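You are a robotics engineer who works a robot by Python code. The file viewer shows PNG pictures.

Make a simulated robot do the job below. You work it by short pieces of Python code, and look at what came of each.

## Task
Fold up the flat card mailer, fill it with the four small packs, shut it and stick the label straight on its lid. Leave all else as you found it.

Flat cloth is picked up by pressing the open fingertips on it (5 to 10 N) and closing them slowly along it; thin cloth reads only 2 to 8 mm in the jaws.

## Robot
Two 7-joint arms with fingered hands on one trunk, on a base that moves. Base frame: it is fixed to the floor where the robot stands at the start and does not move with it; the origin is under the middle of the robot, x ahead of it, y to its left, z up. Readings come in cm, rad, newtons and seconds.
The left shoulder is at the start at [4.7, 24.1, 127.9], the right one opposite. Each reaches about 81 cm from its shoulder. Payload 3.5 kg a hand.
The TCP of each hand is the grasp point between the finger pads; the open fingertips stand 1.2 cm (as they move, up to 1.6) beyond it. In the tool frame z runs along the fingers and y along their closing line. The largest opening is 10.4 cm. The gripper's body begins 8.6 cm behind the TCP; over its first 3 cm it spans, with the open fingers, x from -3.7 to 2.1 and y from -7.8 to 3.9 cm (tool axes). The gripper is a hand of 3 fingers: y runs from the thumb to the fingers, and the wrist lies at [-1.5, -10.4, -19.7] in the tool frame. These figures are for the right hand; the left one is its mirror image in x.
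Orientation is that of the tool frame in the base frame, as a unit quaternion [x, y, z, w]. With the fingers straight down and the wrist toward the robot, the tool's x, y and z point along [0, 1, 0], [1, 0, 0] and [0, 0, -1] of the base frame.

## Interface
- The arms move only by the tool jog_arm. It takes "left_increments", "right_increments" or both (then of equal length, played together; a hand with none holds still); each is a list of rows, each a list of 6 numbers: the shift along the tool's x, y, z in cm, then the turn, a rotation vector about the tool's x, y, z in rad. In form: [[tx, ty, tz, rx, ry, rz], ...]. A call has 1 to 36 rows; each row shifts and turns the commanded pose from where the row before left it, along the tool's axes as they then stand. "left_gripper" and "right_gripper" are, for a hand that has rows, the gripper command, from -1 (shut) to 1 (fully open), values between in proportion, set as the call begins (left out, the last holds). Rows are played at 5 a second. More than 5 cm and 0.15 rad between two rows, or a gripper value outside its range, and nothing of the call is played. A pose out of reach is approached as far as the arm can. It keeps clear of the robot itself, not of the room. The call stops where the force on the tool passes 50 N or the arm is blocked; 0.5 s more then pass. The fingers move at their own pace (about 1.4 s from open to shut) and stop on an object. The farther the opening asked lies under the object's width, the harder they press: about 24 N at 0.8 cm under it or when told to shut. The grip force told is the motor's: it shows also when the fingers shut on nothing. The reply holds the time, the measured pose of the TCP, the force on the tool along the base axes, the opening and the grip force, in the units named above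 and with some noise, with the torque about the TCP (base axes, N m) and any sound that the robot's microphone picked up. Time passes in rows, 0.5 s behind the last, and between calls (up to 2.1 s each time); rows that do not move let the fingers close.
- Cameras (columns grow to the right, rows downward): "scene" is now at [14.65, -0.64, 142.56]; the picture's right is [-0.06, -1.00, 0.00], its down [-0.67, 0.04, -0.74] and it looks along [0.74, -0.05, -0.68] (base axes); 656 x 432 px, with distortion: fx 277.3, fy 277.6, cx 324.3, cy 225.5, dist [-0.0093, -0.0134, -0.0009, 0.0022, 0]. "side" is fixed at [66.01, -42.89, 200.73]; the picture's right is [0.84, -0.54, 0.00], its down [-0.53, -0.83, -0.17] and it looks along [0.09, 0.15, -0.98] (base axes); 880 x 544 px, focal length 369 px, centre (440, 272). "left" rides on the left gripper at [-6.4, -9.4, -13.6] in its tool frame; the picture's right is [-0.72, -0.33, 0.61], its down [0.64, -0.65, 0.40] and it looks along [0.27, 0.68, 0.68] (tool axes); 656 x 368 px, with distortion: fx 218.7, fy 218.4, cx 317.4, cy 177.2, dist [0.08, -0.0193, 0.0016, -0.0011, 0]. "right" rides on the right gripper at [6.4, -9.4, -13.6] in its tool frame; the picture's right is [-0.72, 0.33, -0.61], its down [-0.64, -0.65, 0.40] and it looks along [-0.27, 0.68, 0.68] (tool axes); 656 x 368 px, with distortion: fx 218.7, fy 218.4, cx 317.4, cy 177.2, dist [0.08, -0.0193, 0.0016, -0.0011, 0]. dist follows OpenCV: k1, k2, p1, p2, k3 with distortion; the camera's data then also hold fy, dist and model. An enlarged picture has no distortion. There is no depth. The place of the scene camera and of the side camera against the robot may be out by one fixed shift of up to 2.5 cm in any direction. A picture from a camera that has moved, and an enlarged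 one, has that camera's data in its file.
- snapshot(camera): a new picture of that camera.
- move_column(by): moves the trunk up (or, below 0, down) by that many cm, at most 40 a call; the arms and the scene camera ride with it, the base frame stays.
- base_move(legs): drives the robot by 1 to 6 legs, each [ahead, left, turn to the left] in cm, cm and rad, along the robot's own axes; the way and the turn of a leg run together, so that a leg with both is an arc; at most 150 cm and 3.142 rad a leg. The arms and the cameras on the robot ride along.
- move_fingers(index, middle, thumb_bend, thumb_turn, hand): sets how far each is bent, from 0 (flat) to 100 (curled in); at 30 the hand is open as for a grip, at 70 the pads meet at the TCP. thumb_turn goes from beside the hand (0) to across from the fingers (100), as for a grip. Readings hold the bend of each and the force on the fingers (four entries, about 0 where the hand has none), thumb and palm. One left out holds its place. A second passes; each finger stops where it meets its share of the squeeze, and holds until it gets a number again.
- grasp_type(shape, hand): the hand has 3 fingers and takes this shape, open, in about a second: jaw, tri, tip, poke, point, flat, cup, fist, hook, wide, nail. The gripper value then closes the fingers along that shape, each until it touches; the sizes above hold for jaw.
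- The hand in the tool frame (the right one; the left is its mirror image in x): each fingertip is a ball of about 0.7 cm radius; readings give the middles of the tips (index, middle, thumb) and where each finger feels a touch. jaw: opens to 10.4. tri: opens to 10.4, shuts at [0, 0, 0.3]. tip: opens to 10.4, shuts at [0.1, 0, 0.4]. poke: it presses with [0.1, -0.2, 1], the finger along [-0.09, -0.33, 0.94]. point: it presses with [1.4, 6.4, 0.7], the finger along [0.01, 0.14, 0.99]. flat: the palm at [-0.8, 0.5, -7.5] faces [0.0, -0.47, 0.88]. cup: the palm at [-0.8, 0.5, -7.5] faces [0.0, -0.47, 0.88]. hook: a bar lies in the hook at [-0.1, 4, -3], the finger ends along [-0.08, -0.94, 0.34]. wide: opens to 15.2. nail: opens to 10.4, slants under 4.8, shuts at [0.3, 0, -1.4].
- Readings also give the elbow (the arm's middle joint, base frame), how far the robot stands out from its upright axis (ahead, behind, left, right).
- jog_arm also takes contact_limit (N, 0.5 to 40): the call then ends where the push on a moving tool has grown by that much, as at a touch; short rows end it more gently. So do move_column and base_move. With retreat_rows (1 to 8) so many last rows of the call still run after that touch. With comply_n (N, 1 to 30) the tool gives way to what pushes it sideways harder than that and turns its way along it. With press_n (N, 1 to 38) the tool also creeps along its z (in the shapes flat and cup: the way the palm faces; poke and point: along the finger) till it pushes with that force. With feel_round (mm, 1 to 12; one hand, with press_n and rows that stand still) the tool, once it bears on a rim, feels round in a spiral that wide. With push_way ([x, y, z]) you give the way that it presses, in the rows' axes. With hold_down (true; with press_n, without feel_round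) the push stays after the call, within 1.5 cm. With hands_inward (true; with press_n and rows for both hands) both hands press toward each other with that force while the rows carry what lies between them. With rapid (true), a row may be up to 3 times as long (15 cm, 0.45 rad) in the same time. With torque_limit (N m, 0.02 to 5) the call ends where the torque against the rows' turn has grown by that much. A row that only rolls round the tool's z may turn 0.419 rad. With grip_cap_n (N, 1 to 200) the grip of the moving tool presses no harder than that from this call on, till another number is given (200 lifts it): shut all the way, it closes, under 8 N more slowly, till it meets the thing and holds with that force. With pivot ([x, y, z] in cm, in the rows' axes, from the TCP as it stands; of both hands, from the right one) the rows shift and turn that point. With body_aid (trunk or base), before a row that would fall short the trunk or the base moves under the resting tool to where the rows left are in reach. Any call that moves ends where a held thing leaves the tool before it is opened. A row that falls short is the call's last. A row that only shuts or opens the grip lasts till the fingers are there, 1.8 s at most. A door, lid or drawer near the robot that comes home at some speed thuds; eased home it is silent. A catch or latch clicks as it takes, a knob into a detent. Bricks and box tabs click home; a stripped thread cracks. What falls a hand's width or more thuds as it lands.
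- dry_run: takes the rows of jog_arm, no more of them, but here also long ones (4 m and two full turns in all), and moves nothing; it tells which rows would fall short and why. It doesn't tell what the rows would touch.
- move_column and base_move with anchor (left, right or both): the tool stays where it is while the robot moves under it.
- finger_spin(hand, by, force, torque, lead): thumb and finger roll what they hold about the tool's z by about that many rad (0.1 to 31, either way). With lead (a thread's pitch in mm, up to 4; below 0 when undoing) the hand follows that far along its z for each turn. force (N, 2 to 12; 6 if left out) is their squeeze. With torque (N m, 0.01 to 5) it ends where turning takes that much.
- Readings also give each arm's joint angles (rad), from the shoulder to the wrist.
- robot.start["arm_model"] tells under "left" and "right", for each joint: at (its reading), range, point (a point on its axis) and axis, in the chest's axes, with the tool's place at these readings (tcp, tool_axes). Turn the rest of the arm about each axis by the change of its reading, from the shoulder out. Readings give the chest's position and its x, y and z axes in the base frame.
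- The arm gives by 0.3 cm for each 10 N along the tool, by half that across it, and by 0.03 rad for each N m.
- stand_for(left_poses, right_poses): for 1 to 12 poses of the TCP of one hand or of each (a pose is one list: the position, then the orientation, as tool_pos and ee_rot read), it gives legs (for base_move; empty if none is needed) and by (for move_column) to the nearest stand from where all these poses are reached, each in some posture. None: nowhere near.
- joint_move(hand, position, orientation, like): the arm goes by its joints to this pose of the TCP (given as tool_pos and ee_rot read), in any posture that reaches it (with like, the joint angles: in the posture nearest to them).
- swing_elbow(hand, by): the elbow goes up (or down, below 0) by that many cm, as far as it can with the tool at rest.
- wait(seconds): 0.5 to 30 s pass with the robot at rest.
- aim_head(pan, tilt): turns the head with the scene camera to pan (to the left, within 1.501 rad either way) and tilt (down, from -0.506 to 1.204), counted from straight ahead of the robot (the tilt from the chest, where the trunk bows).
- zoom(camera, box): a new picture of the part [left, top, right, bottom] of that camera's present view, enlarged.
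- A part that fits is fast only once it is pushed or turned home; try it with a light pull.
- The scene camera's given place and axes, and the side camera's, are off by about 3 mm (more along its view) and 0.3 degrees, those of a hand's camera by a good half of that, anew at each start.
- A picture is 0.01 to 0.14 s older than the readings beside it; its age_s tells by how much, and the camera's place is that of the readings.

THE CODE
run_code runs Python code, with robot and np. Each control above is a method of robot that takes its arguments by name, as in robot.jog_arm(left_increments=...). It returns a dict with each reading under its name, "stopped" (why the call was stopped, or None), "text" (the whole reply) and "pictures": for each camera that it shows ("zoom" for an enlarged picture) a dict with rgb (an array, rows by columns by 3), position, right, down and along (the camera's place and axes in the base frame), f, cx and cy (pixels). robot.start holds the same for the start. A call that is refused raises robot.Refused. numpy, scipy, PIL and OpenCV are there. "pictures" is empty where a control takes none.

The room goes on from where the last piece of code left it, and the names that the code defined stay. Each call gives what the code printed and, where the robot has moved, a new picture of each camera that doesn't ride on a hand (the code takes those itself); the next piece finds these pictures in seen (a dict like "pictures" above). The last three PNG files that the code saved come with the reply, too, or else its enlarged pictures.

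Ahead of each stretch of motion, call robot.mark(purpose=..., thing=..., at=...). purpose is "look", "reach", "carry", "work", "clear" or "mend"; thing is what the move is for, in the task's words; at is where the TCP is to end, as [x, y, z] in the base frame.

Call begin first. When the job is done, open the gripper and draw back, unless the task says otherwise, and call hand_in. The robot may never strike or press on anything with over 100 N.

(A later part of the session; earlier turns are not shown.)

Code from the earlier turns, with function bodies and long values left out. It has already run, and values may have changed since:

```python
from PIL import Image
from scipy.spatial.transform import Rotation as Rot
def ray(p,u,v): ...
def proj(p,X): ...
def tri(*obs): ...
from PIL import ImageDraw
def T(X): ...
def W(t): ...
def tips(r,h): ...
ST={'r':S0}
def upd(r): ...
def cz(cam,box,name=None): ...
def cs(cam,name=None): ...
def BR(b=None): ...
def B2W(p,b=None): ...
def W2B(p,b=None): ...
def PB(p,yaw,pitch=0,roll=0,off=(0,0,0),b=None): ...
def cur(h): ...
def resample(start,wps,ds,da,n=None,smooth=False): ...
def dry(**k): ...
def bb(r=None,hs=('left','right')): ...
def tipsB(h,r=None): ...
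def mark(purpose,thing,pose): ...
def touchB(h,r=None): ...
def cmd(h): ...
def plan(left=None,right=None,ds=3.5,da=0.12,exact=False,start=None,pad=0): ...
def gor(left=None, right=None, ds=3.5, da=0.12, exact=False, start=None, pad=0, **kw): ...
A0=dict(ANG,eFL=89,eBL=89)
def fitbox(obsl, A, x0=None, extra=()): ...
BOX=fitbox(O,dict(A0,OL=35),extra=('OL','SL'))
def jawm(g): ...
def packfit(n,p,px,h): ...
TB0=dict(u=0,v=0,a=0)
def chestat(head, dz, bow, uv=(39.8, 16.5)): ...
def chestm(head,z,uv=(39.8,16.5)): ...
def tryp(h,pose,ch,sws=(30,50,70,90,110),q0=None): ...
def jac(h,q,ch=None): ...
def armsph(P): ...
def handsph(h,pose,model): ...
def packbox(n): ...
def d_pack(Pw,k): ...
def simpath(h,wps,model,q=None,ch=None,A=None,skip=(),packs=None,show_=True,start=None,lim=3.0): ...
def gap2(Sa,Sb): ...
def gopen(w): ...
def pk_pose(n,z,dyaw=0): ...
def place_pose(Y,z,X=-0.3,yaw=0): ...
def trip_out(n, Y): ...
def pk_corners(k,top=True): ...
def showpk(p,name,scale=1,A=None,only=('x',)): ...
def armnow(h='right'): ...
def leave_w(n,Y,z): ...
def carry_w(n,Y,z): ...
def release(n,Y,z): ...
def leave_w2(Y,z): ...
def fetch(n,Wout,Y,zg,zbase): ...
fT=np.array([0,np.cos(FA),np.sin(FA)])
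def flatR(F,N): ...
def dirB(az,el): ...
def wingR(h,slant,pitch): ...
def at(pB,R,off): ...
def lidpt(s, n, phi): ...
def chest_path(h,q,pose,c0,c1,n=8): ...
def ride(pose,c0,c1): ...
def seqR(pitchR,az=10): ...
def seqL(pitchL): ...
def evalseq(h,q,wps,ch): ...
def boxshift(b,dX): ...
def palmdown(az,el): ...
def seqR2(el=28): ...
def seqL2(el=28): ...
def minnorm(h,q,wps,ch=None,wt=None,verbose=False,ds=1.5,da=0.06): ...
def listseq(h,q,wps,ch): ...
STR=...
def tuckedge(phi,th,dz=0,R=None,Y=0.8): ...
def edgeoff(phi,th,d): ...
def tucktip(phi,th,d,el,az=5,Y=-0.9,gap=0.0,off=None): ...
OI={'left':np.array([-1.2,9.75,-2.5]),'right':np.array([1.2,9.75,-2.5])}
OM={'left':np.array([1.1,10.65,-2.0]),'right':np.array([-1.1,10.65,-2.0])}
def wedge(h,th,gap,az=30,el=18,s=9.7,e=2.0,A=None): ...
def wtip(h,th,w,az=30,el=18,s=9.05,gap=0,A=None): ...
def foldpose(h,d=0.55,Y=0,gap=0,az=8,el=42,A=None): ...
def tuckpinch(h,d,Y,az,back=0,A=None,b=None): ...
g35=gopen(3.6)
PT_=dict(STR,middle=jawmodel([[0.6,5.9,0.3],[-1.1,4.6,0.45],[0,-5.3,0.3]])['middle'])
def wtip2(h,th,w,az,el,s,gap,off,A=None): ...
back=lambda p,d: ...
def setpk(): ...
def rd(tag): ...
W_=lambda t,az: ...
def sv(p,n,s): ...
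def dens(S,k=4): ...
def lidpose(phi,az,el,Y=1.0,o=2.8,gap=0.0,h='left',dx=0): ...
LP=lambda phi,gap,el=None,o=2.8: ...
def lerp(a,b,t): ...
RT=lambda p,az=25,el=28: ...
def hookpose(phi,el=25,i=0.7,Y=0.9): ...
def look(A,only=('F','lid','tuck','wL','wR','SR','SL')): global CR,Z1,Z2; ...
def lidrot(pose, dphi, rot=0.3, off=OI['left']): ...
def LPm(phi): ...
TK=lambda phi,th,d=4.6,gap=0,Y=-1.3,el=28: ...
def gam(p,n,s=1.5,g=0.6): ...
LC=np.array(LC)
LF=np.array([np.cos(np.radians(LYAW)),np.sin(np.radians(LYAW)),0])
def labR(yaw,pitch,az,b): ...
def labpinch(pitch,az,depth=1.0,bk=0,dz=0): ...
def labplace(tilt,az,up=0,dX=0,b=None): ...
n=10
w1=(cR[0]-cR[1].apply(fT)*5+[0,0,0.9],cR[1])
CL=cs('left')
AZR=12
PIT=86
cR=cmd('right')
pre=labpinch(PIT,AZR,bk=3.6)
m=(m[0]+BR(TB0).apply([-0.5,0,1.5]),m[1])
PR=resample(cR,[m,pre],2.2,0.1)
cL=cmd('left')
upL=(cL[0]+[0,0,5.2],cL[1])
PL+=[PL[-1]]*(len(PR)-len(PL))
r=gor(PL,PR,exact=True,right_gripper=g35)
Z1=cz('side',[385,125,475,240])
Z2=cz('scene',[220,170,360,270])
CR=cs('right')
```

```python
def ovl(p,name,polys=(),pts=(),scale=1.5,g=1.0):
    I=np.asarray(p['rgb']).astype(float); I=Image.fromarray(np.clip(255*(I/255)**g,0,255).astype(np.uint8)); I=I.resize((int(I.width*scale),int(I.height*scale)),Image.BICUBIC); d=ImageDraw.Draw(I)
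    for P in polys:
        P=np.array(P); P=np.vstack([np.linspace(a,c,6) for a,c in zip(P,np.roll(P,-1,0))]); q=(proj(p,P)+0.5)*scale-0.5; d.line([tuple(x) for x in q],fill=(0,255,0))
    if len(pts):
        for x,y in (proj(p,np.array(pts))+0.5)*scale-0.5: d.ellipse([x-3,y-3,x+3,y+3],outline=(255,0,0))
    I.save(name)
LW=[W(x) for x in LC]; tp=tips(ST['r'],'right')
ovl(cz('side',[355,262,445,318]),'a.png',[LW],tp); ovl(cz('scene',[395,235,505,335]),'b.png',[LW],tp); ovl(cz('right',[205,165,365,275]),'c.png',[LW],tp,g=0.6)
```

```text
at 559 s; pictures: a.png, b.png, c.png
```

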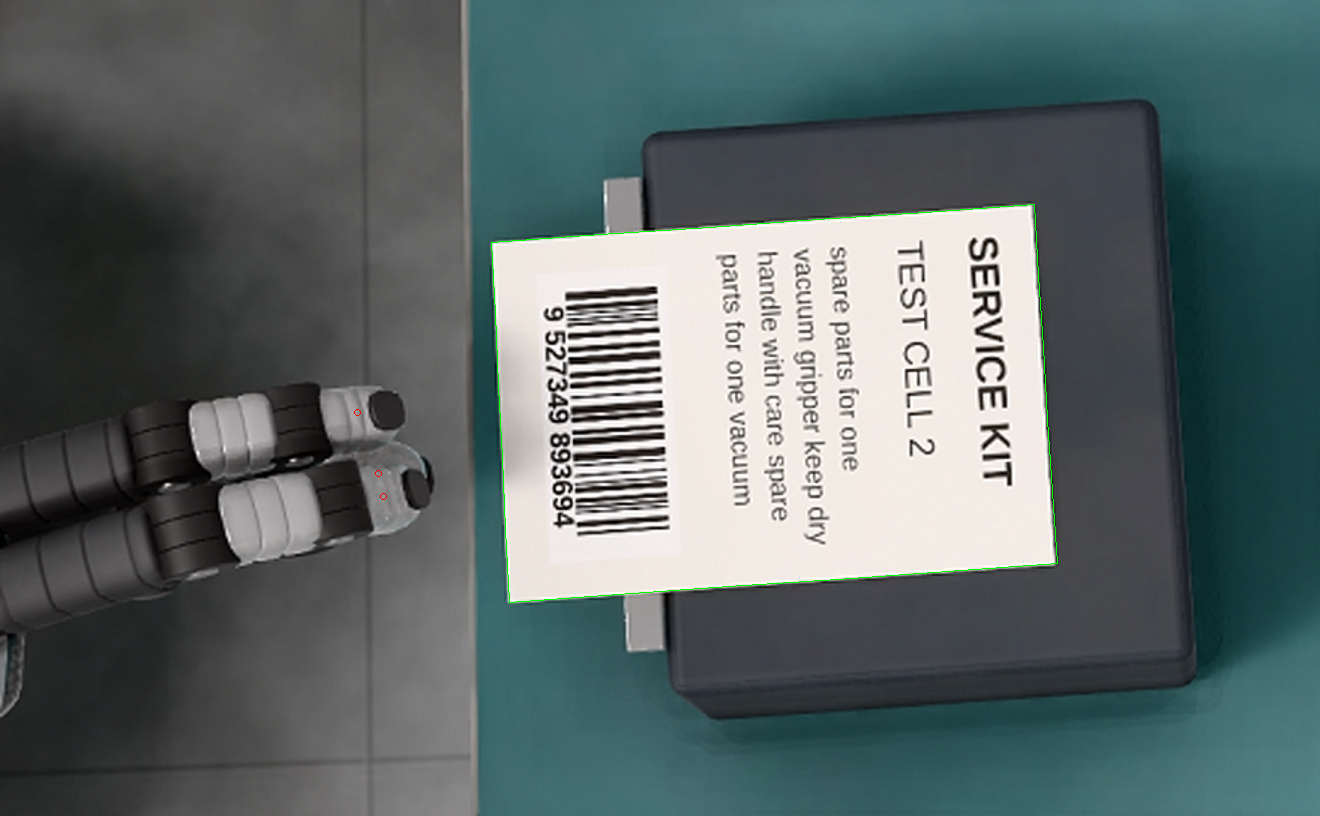

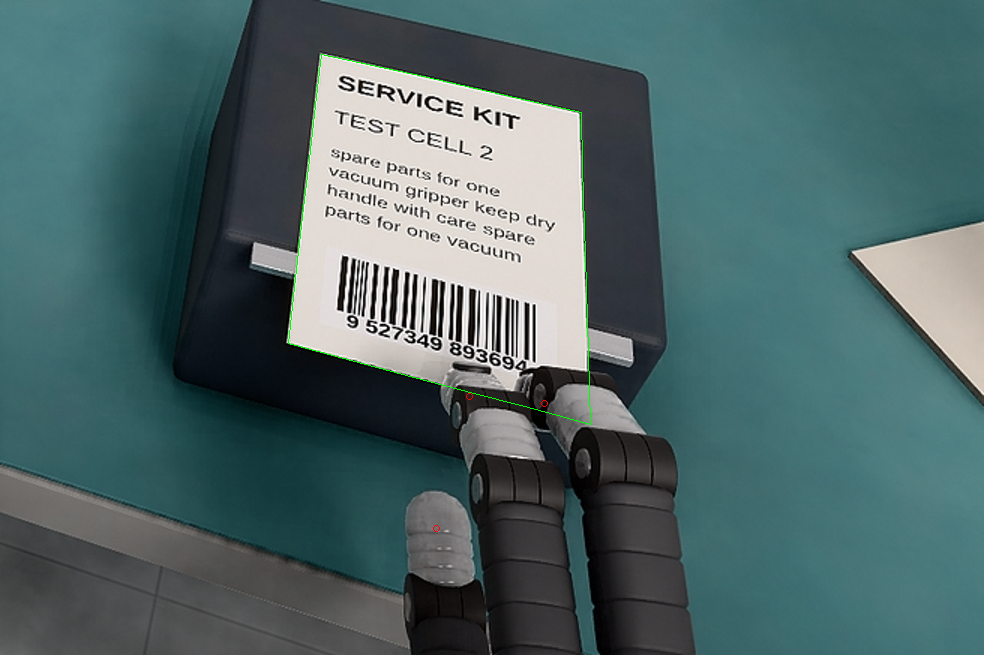

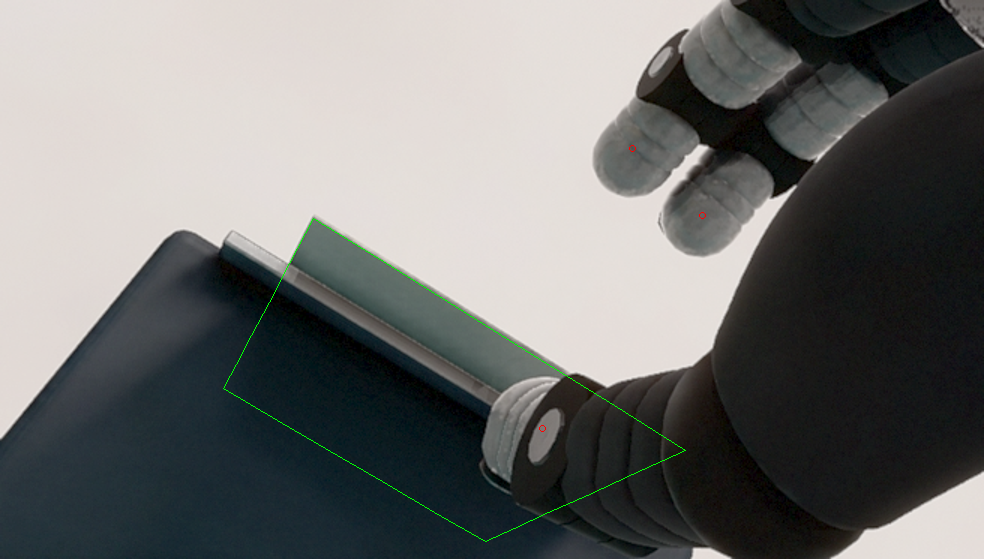

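```python
g_=labpinch(PIT,AZR,depth=1.0,dz=-0.12)
mark('reach','label',g_)
r=gor(None,[g_],ds=1.0); print([T(x).round(2) for x in tips(r,'right')])
if not r['stopped'] and max(r['right_finger forces'])<0.6:
    r=upd(robot.jog_arm(right_increments=[[0]*6],right_gripper=-1,grip_cap_n=12)); bb(r,('right',)); print([T(x).round(2) for x in tips(r,'right')],r['right_fingertips'],r.get('right_touch'))
tp=tips(ST['r'],'right')
ovl(cz('side',[355,262,445,318]),'a.png',[LW],tp); ovl(cz('scene',[395,225,505,325]),'b.png',[LW],tp); ovl(cz('right',[205,135,405,275]),'c.png',[LW],tp,g=0.6)
```

```text
t 560.6 stopped: None
  >> right joints allow a turn about the tool's z of: [1.92, -3.491]
  L B [-13.28   4.88   9.28] F [-0.48 -0.52 -0.6 ] w 13.94 g 0.1 ff [0.0, 0.0, 0.0, 0.0, 0.0, 0.0] elbT [26.45 55.38 95.49]
  R B [-26.96 -25.03   7.48] F [0.2  0.01 1.  ] w 3.57 g 0.1 ff [0.0, 0.0, 0.0, 0.1, 0.0, 0.0] elbT [ 41.29 -17.56  89.27]
[array([65.02, 15.54, 90.03]), array([65.57, 13.84, 89.95]), array([64.68, 14.93, 84.89])]
t 562.5 stopped: None
  >> right joints allow a turn about the tool's z of: [1.92, -3.491]
  R B [-26.94 -25.04   7.5 ] F [0.25 1.21 0.9 ] w 0.0 g 12.2 ff [2.6, 5.2, 0.1, 0.0, 2.1, 0.1] elbT [ 41.29 -17.56  89.27]
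[array([64.79, 15.46, 88.13]), array([65.48, 13.94, 88.04]), array([64.91, 14.92, 86.79])] [[0.56, 0.64, 0.25], [-1.09, 0.59, 0.5], [-0.02, -0.69, 0.3]] [[0.56, 0.02, 0.43], [-1.21, 0.08, 0.49], [0.02, 0.04, 0.23]]
at 563 s; pictures: scene, side, a.png, b.png, c.png
```

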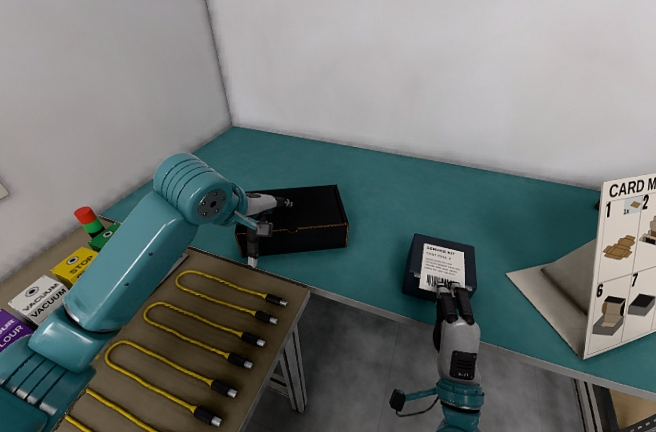

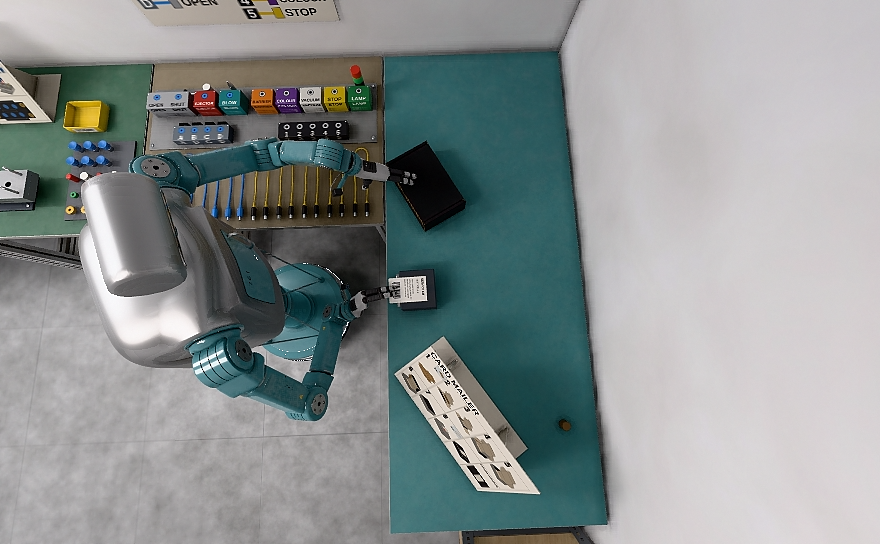

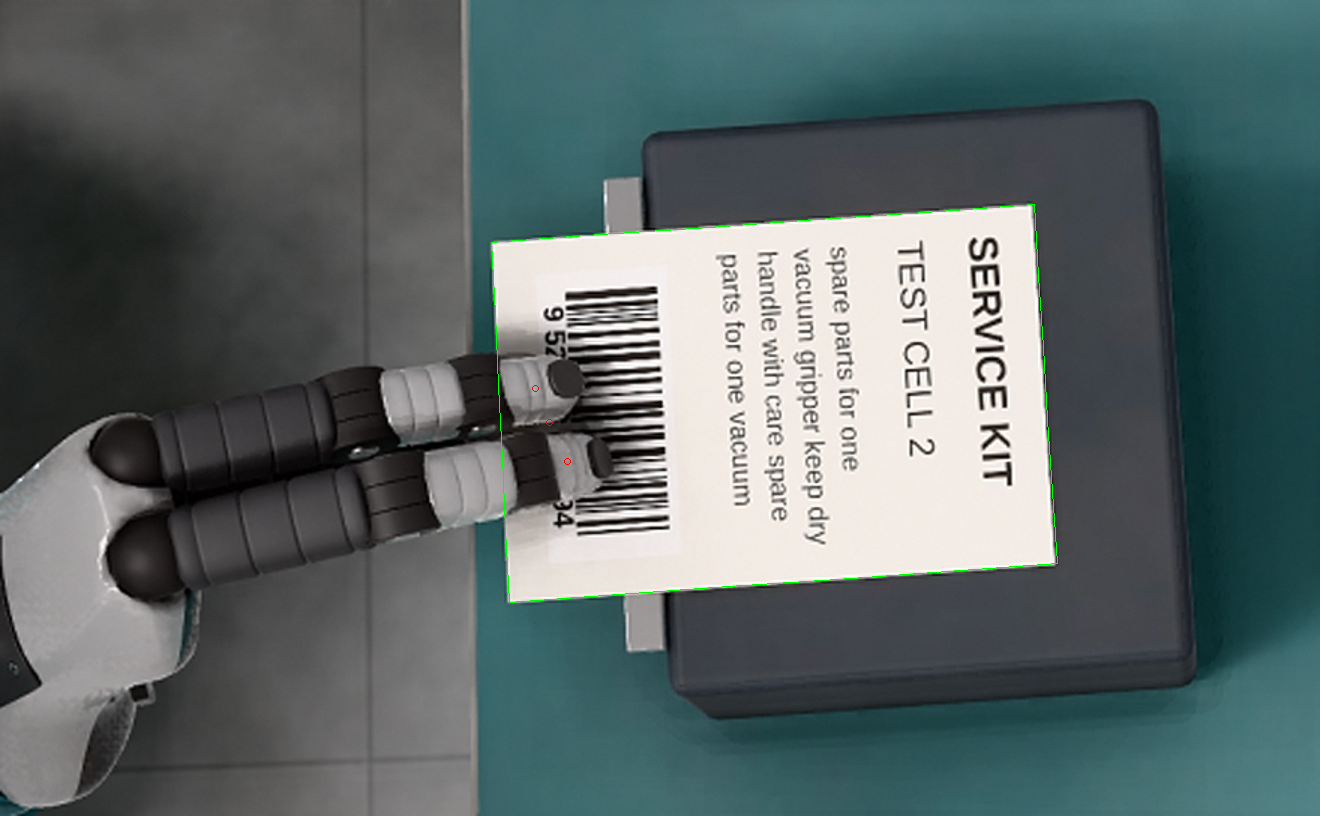

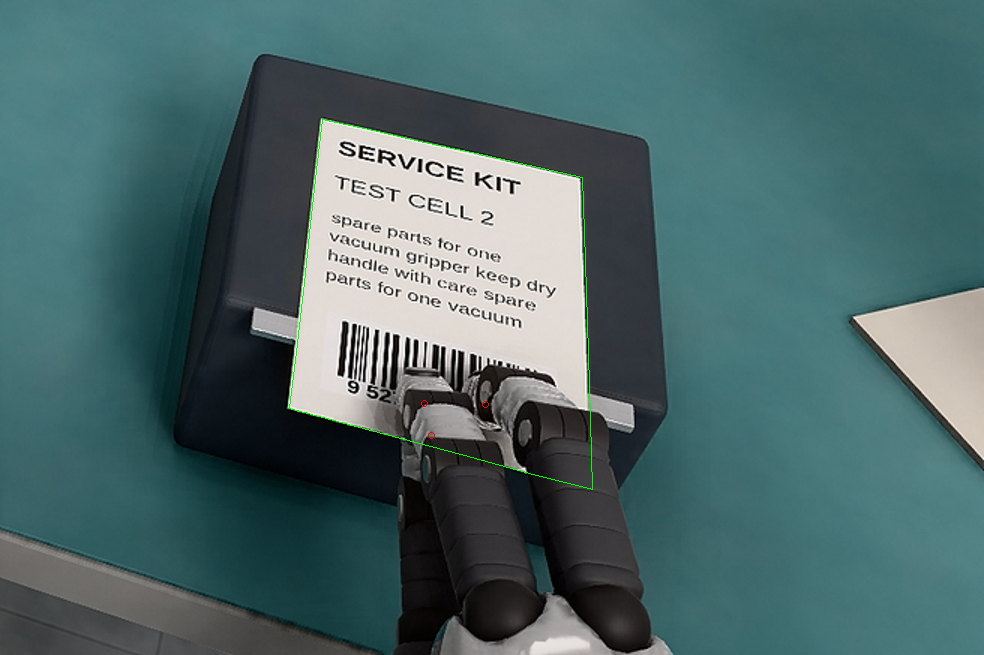

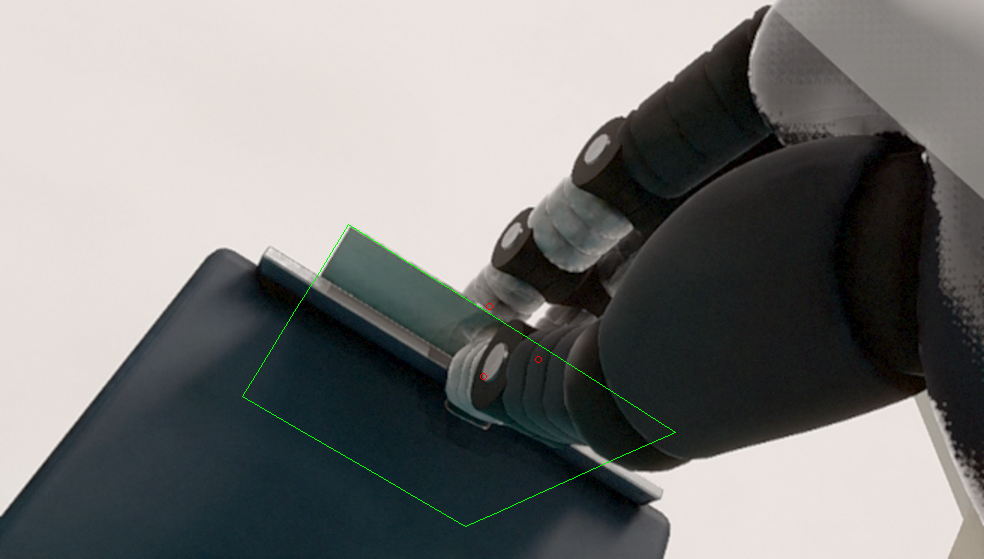

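```python
c=cmd('right'); dirp=BR(TB0).apply(-LF*0.55+[0,0,0.83])
P=[(c[0]+dirp*s,c[1]) for s in (0.3,0.6,0.9,1.3,1.7,2.2,2.7,3.3,3.9,4.5)]
mark('carry','label',P[-1])
r=upd(robot.jog_arm(**plan(None,P,exact=True)[0],contact_limit=9)); bb(r,('right',)); print([T(x).round(2) for x in tips(r,'right')],r['right_fingertips'],r.get('right_touch'))
tp=tips(ST['r'],'right'); LW2=[x+cur('right')[0]-c[0] for x in LW]
S1=cz('side',[345,252,445,318]); S2=cz('scene',[395,215,505,325]); S3=cz('right',[185,135,405,295])
ovl(S1,'a.png',[LW2],tp); ovl(S2,'b.png',[LW2],tp); ovl(S3,'c.png',[LW2],tp,g=0.6)
```

```text
t 565.1 stopped: None
  >> right joints allow a turn about the tool's z of: [2.269, -1.745]
  R B [-29.15 -23.93  11.09] F [ 0.31 -0.29 -0.8 ] w 0.0 g 11.6 ff [6.5, 4.8, 0.0, 0.0, 11.1, 0.0] elbT [ 41.14 -19.15  90.11]
[array([62.33, 15.29, 91.72]), array([62.94, 13.76, 91.43]), array([62.39, 14.81, 90.64])] [[0.56, 0.64, 0.25], [-1.09, 0.39, 0.43], [0.06, -0.44, 0.24]] [[0.61, 0.11, 0.22], [-1.13, -0.01, 0.39], [-0.09, 0.0, 0.23]]
at 565 s; pictures: scene, side, a.png, b.png, c.png
```

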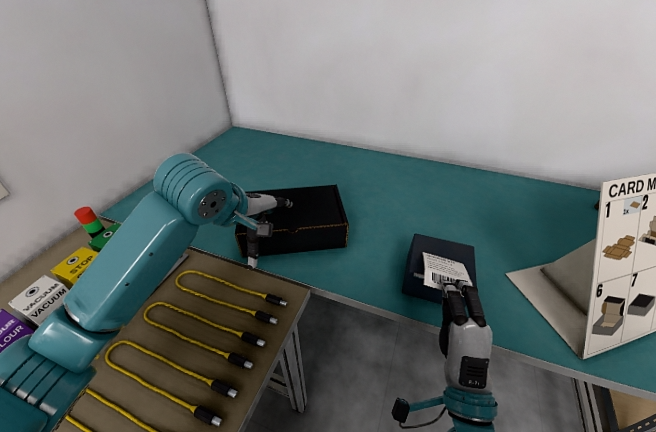

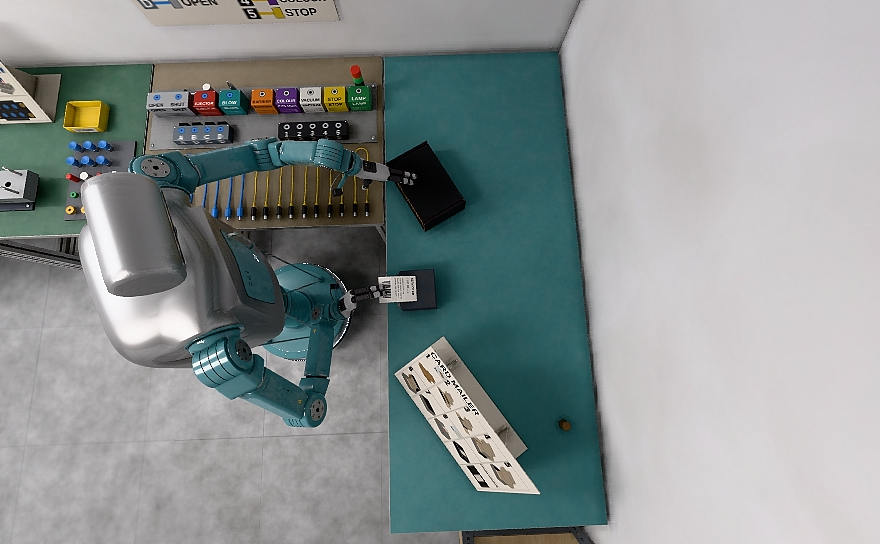

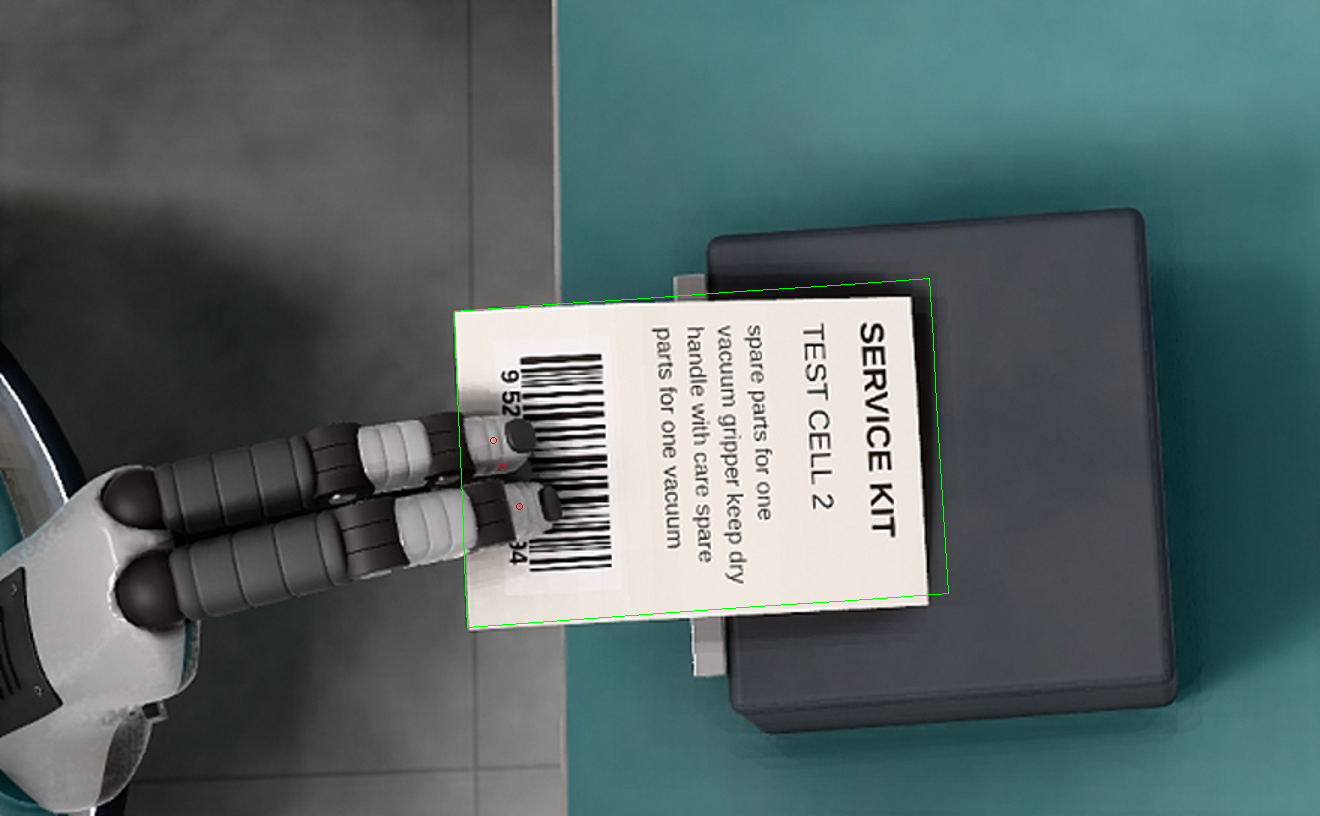

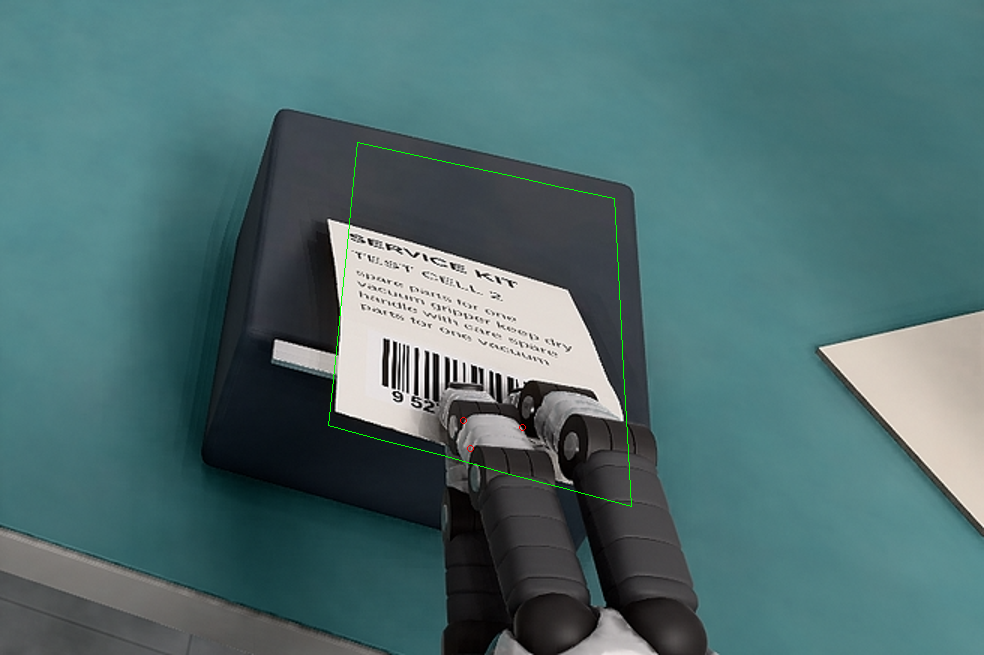

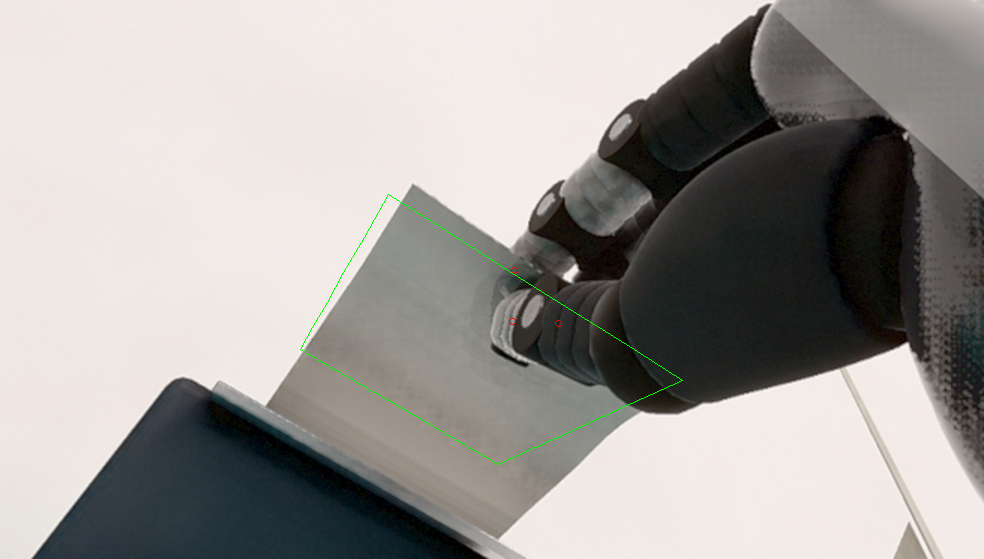

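```python
for nm,a_,b_ in (('far L',(911,297),(328,220)),('far R',(928,605),(567,290)),('near L',(456,311),(335,412)),('barcode TL',(601,355),(383,338))):
    X,e=tri((S1,*(np.array(a_)/1.5)),(S2,*(np.array(b_)/1.5))); print(nm,T(X).round(2),np.round(e,2))
X,e=tri((S1,456/1.5,311/1.5),(S3,413/1.5,184/1.5)); print(T(X).round(2),e)
print(T(cur('right')[0]))
# left edge profile: scene edge points intersected with the vertical plane of the left edge
def onplane(p,u,v,P0,N):
    o,d=ray(p,u,v); return o+d*((P0-o)@N)/(d@N)
A_=tri((S1,911/1.5,297/1.5),(S2,328/1.5,220/1.5))[0]; B_=tri((S1,456/1.5,311/1.5),(S2,335/1.5,412/1.5))[0]; N=np.cross(A_-B_,[0,0,1])
for u,v in ((335,412),(336,370),(338,330),(337,290),(334,255),(328,220)): print(T(onplane(S2,u/1.5,v/1.5,A_,N)).round(2))
CL=cs('left'); sv(CL,'a.png',2)
```

```text
far L [71.99 19.37 88.06] [0.01 0.01]
far R [72.46 11.82 87.53] [0.04 0.04]
near L [61.35 18.45 91.6 ] [0. 0.]
barcode TL [64.79 17.49 91.19] [0.05 0.05]
[61.4  18.32 91.81] [np.float64(0.09464497994382755), np.float64(0.09464497994383071)]
[62.2  14.69 91.09]
[61.36 18.45 91.59]
[63.06 18.6  91.28]
[64.66 18.74 91.12]
[66.75 18.91 90.5 ]
[69.03 19.11 89.56]
[72.06 19.37 87.99]
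at 565 s; pictures: a.png
```

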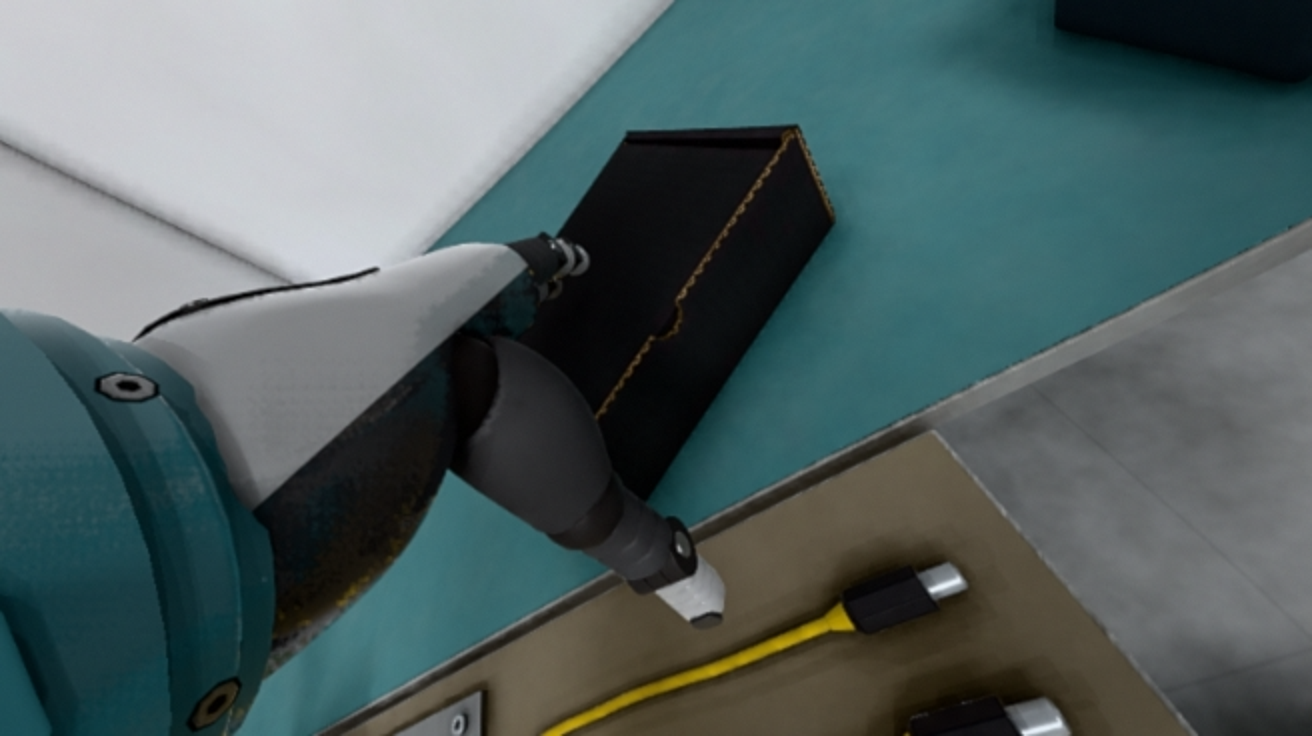

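```python
from scipy.optimize import brentq, minimize
NS=16; LL=10.5   # free length beyond the pinch
def elast(t0,k,Nf=0.0):
    # t0 tilt at the pinch (deg, down), k = weight/stiffness, Nf = upward end force as a share of the weight
    th=np.full(NS,np.radians(t0)); l=LL/NS
    for _ in range(200):
        x=np.r_[0,np.cumsum(l*np.cos(th))]; xm=(x[1:]+x[:-1])/2
        M=np.array([(xm[i:]-x[i]).sum()/NS-Nf*(x[-1]-x[i]) for i in range(NS)]); M[0]*=0.5
        th=0.5*th+0.5*(np.radians(t0)+np.cumsum(k*M*l))
    return np.r_[0,np.cumsum(l*np.cos(th))],np.r_[0,np.cumsum(l*np.sin(th))],np.degrees(th)
KL=brentq(lambda k: elast(7,k)[1][-1]-3.35,0.001,0.1); x,z,th=elast(7,KL); print(KL,x[::4].round(2),z[::4].round(2),th[-1])
for pit in (80,70,65):
    x,z,th=elast(7+86-pit,KL); print(pit,'free',x[-1].round(2),z[-1].round(2),th[-1].round(0))
    for h in (5,4,3.3):
        if h<z[-1]:
            Nf=brentq(lambda n: elast(7+86-pit,KL,n)[1][-1]-h,0,1.5); a=elast(7+86-pit,KL,Nf); print('   h',h,'N',round(Nf,2),'reach',a[0][-1].round(2),'end angle',a[2][-1].round(0))
o1=[('OR',-7.8,-12.1,624,756),('OR',7.8,-12.1,905,594),('OL',7.8,19.6,637,110),('OR',7.8,-19.6,915,540),('OL',-7.8,19.6,345,272),('OR',-7.8,-19.6,619,708)]
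o2=[('OL',-7.8,19.6,130,421),('OL',-7.8,12.1,179,574),('F',-14.1,0,513,411),('OR',7.8,-19.6,797,94),('OR',-7.8,-19.6,876,351),('OR',-7.8,-12.1,862,504)]
obs=[(Z1,n,x,y,px/1.5,py/1.5) for n,x,y,px,py in o1]+[(Z2,n,x,y,px/1.5,py/1.5) for n,x,y,px,py in o2]
b=fitbox(obs,A0); BOX.update(b); setpk()
# label frame in the tool
cR=cur('right'); FLw=tri((S1,911/1.5,297/1.5),(S2,328/1.5,220/1.5))[0]; FRw=tri((S1,928/1.5,605/1.5),(S2,567/1.5,290/1.5))[0]; NLw=tri((S1,456/1.5,311/1.5),(S2,335/1.5,412/1.5))[0]
print([cR[1].inv().apply(x-cR[0]).round(2) for x in (FLw,FRw,NLw)])
```

```text
0.01557638523446156 [0.   2.57 5.05 7.49 9.92] [0.   0.54 1.38 2.35 3.35] 22.47214319085853
80 free 9.55 4.3 28.0
   h 4 N 0.06 reach 9.69 end angle 25.0
   h 3.3 N 0.21 reach 9.96 end angle 19.0
70 free 8.76 5.75 37.0
   h 5 N 0.19 reach 9.23 end angle 29.0
   h 4 N 0.39 reach 9.71 end angle 20.0
   h 3.3 N 0.52 reach 9.95 end angle 14.0
65 free 8.29 6.41 41.0
   h 5 N 0.36 reach 9.23 end angle 27.0
   h 4 N 0.55 reach 9.69 end angle 18.0
   h 3.3 N 0.68 reach 9.92 end angle 12.0
res 0.14 u,v,a,roll [74.91 50.04] [31.12  0.14] {}
[array([ 1.75, -2.35, 10.88]), array([-5.65, -2.87,  9.27]), array([3.86, 0.46, 0.19])]
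at 565 s; pictures: none, as the robot has not moved
```

```python
cR=cur('right'); PINCH=np.array([0,0,0.3])
def alignR(R,FL,FR,dpitch):
    e=BR().inv().apply(FL-FR); e/=np.linalg.norm(e); yaw=np.arctan2(-e[0],e[1]); roll=np.arcsin(e[2])
    Q=Rot.from_euler('y',np.radians(dpitch))*Rot.from_euler('x',-roll)*Rot.from_euler('z',-yaw)
    print('yaw err',np.degrees(yaw).round(2),'roll',np.degrees(roll).round(2))
    return BR()*Q*BR().inv()*R
RP=alignR(cR[1],FLw,FRw,18); print((BR().inv()*RP).as_matrix().round(2))
mid_t=cR[1].inv().apply((FLw+FRw)/2-cR[0]); offY=BR().inv().apply(RP.apply(mid_t-PINCH)); print('far mid from pinch (rigid)',offY.round(2))
xf,zf,_=elast(25,KL); print(xf[-1],zf[-1])
def placepose(h,reach,dY=0): return at(np.array([5.89-reach,-offY[1]+dY,7.76+h]),RP,PINCH)
hov=placepose(zf[-1]+1.7,xf[-1]); fin=placepose(3.4,9.95)
c=cmd('right'); up=(c[0]+BR(TB0).apply([-0.5,2.5,4.8]),lerp(c,hov,0.12)[1]); m=lerp(c,hov,0.6); m=(np.r_[m[0][:2],98.0],m[1])
PRc=[up,m,hov]; qh,SR=simpath('right',PRc,jawm(-1),A=A0,lim=4); qf,SRf=simpath('right',[fin],jawm(-1),q=qh,A=A0,lim=5); simpath('right',[fin],jawm(gopen(1.3)),q=qf,A=A0,lim=3)
THB=np.array([0,-0.55,0.3])
LT=lambda p,az=-42,pit=25: PB(p,az,pit,0,off=THB)
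cL=cmd('left'); waitL=LT((3.2,6.8,13.2)); l1=lerp(cL,waitL,0.12); l1=(np.r_[l1[0][:2],93.2],l1[1])
ql,SL=simpath('left',[l1,waitL],jawm(-1),A=A0,lim=4); simpath('left',[l1,waitL],STR,A=A0,lim=3); print(gap2(SL+[SL[-1]]*10,SR),gap2([SL[-1]],SRf))
ql2,SL2=simpath('left',[LT((4.9,0,10.5)),LT((4.9,0,8.55))],jawm(-1),q=ql,A=A0,lim=3); print(gap2(SL2,[SRf[-1]]))
dry(left=[l1,waitL,LT((4.9,0,10.5)),LT((4.9,0,8.55))]); dry(right=PRc+[fin])
```

```text
yaw err -27.57 roll 3.99
[[-0.22  0.37  0.9 ]
 [ 0.97  0.07  0.21]
 [ 0.02  0.93 -0.38]]
far mid from pinch (rigid) [ 8.27 -0.01 -6.14]
8.576355733812541 6.019247347956956
right 26 pts; end q [ 0.9   0.09 -0.98  1.32 -1.23 -0.6   1.77] sw 40 elb [50.  5. 93.] board 20.8
     disp:3.8@0(thumb1) reach:3.3@25() jlim:3.3@3(q4)
right 4 pts; end q [ 0.85  0.1  -1.03  1.26 -1.4  -0.64  1.95] sw 41 elb [49.  4. 91.] board 23.7
     F:0.8@3(thumb4) lid:1.0@3(thumb3) tuck:1.0@3(thumb3) teal:5.0@3(body12) reach:3.3@0() jlim:5.0@0(q2)
right 1 pts; end q [ 0.85  0.1  -1.03  1.26 -1.4  -0.64  1.95] sw 41 elb [49.  4. 91.] board 23.9
     F:0.4@0(thumb3) lid:0.7@0(thumb3) tuck:0.7@0(thumb3)
left 13 pts; end q [ 1.22  0.24 -0.53  0.98  1.02 -0.86 -0.46] sw 33 elb [ 31.  56. 101.] board 57.3
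     F:3.5@0(middle1) lid:4.0@0(middle1) tuck:4.0@0(middle1) reach:3.3@12()
left 13 pts; end q [ 1.22  0.24 -0.53  0.98  1.02 -0.86 -0.46] sw 33 elb [ 31.  56. 101.] board 57.3
     lid:2.7@12(thumb0) SL:2.9@12(thumb0) IL:2.9@12(thumb0) wL:2.8@12(thumb0)
(np.float64(6.2), 25, 26) (np.float64(6.6), 0, 4)
left 7 pts; end q [ 1.32  0.02 -0.56  0.56  1.08 -0.65 -0.66] sw 30 elb [ 35.  51. 104.] board 60.8
     B:0.9@6(middle0) lid:0.0@6(thumb0)
(np.float64(2.1), 6, 7)
9 rows: every row is in reach
left fingertips at the last pose, as now bent (base frame): [[100.0, -5.0, 95.3], [102.4, -4.2, 95.2], [92.3, 5.1, 86.5]]
13 rows: every row is in reach
right fingertips at the last pose, as now bent (base frame): [[86.2, 2.1, 91.7], [86.5, 0.5, 91.5], [85.9, 1.5, 90.7]]
at 565 s; pictures: scene, side
```

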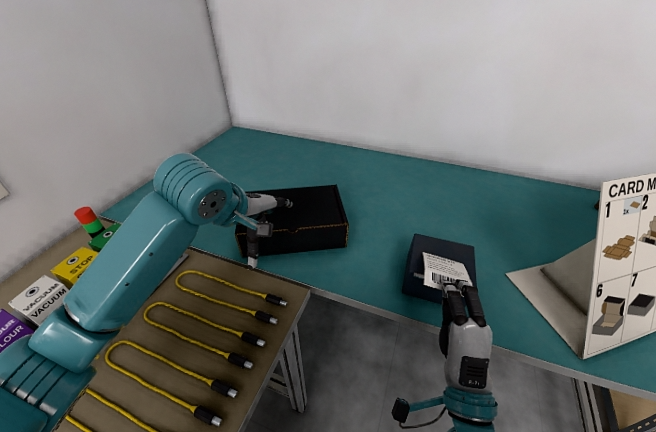

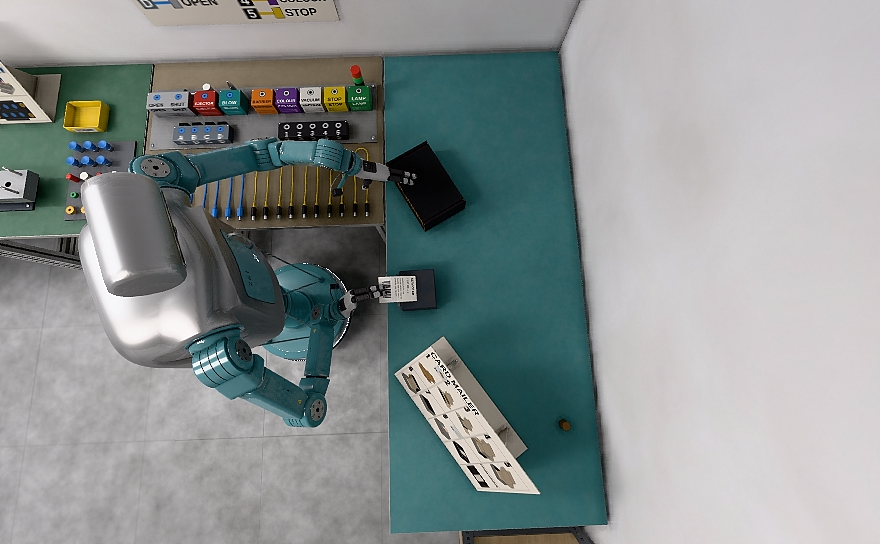

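```python
hov=placepose(zf[-1]+2.8,xf[-1]); c=cmd('right')
u0=(c[0]+[0,0,2.2],c[1]); up=(c[0]+BR(TB0).apply([0,3.5,5.6]),lerp(c,hov,0.12)[1]); m=lerp(c,hov,0.6); m=(np.r_[m[0][:2],98.5],m[1])
PR=resample(c,[u0],1.2,0.1)+resample(u0,[up,m,lerp(m,hov,0.85)],2.3,0.08)+resample(lerp(m,hov,0.85),[hov],1.0,0.05)
waitL=LT((3.2,7.0,13.4),-40)
cL=cmd('left'); l1=lerp(cL,waitL,0.08); l1=(np.r_[l1[0][:2],93.4],l1[1]); PL=resample(cL,[l1],1.6,0.1)+resample(l1,[waitL],1.7,0.07); PL+=[PL[-1]]*(len(PR)-len(PL)); print(len(PR),len(PL))
mark('carry','label',hov)
r=gor(PL,PR,exact=True,left_gripper=-1); print(tipsB('left'),tipsB('right'))
def labshots():
    global S1,S2,S3,S4
    S1=cz('side',[385,140,470,232]); S2=cz('scene',[235,160,355,260]); S3=cs('left'); S4=cs('right')
TGT=[B2W((x,y,7.7)) for x,y in ((5.89,3.8),(5.89,-3.8),(-5.54,-3.8),(-5.54,3.8))]
labshots(); ovl(S1,'a.png',[TGT],g=0.8); ovl(S2,'b.png',[TGT],g=0.8); ovl(S3,'c.png',[TGT],scale=2,g=0.8)
```

```text
21 21
t 569.7 stopped: None
  >> left joints allow a turn about the tool's z of: [0.524, -1.92]
  >> right joints allow a turn about the tool's z of: [1.222, -5.585]
  L B [ 3.65  6.81 13.88] F [0.19 0.31 0.  ] w 2.48 g 0.0 ff [0.0, 0.1, 0.1, 0.1, 0.1, 0.0] elbT [ 30.56  56.   100.88]
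  R B [-2.96 -0.02 16.55] F [-0.1 -0.  -0.5] w 0.0 g 11.4 ff [6.5, 4.8, 0.1, 0.1, 10.5, 0.1] elbT [51.06  4.69 93.48]
[[ 3.57  6.08 13.63]
 [ 4.7   7.34 13.64]
 [ 0.7   9.15 11.77]] [[-2.62  0.62 17.06]
 [-2.19 -0.97 16.73]
 [-2.93  0.06 16.05]]
at 570 s; pictures: scene, side, a.png, b.png, c.png
```

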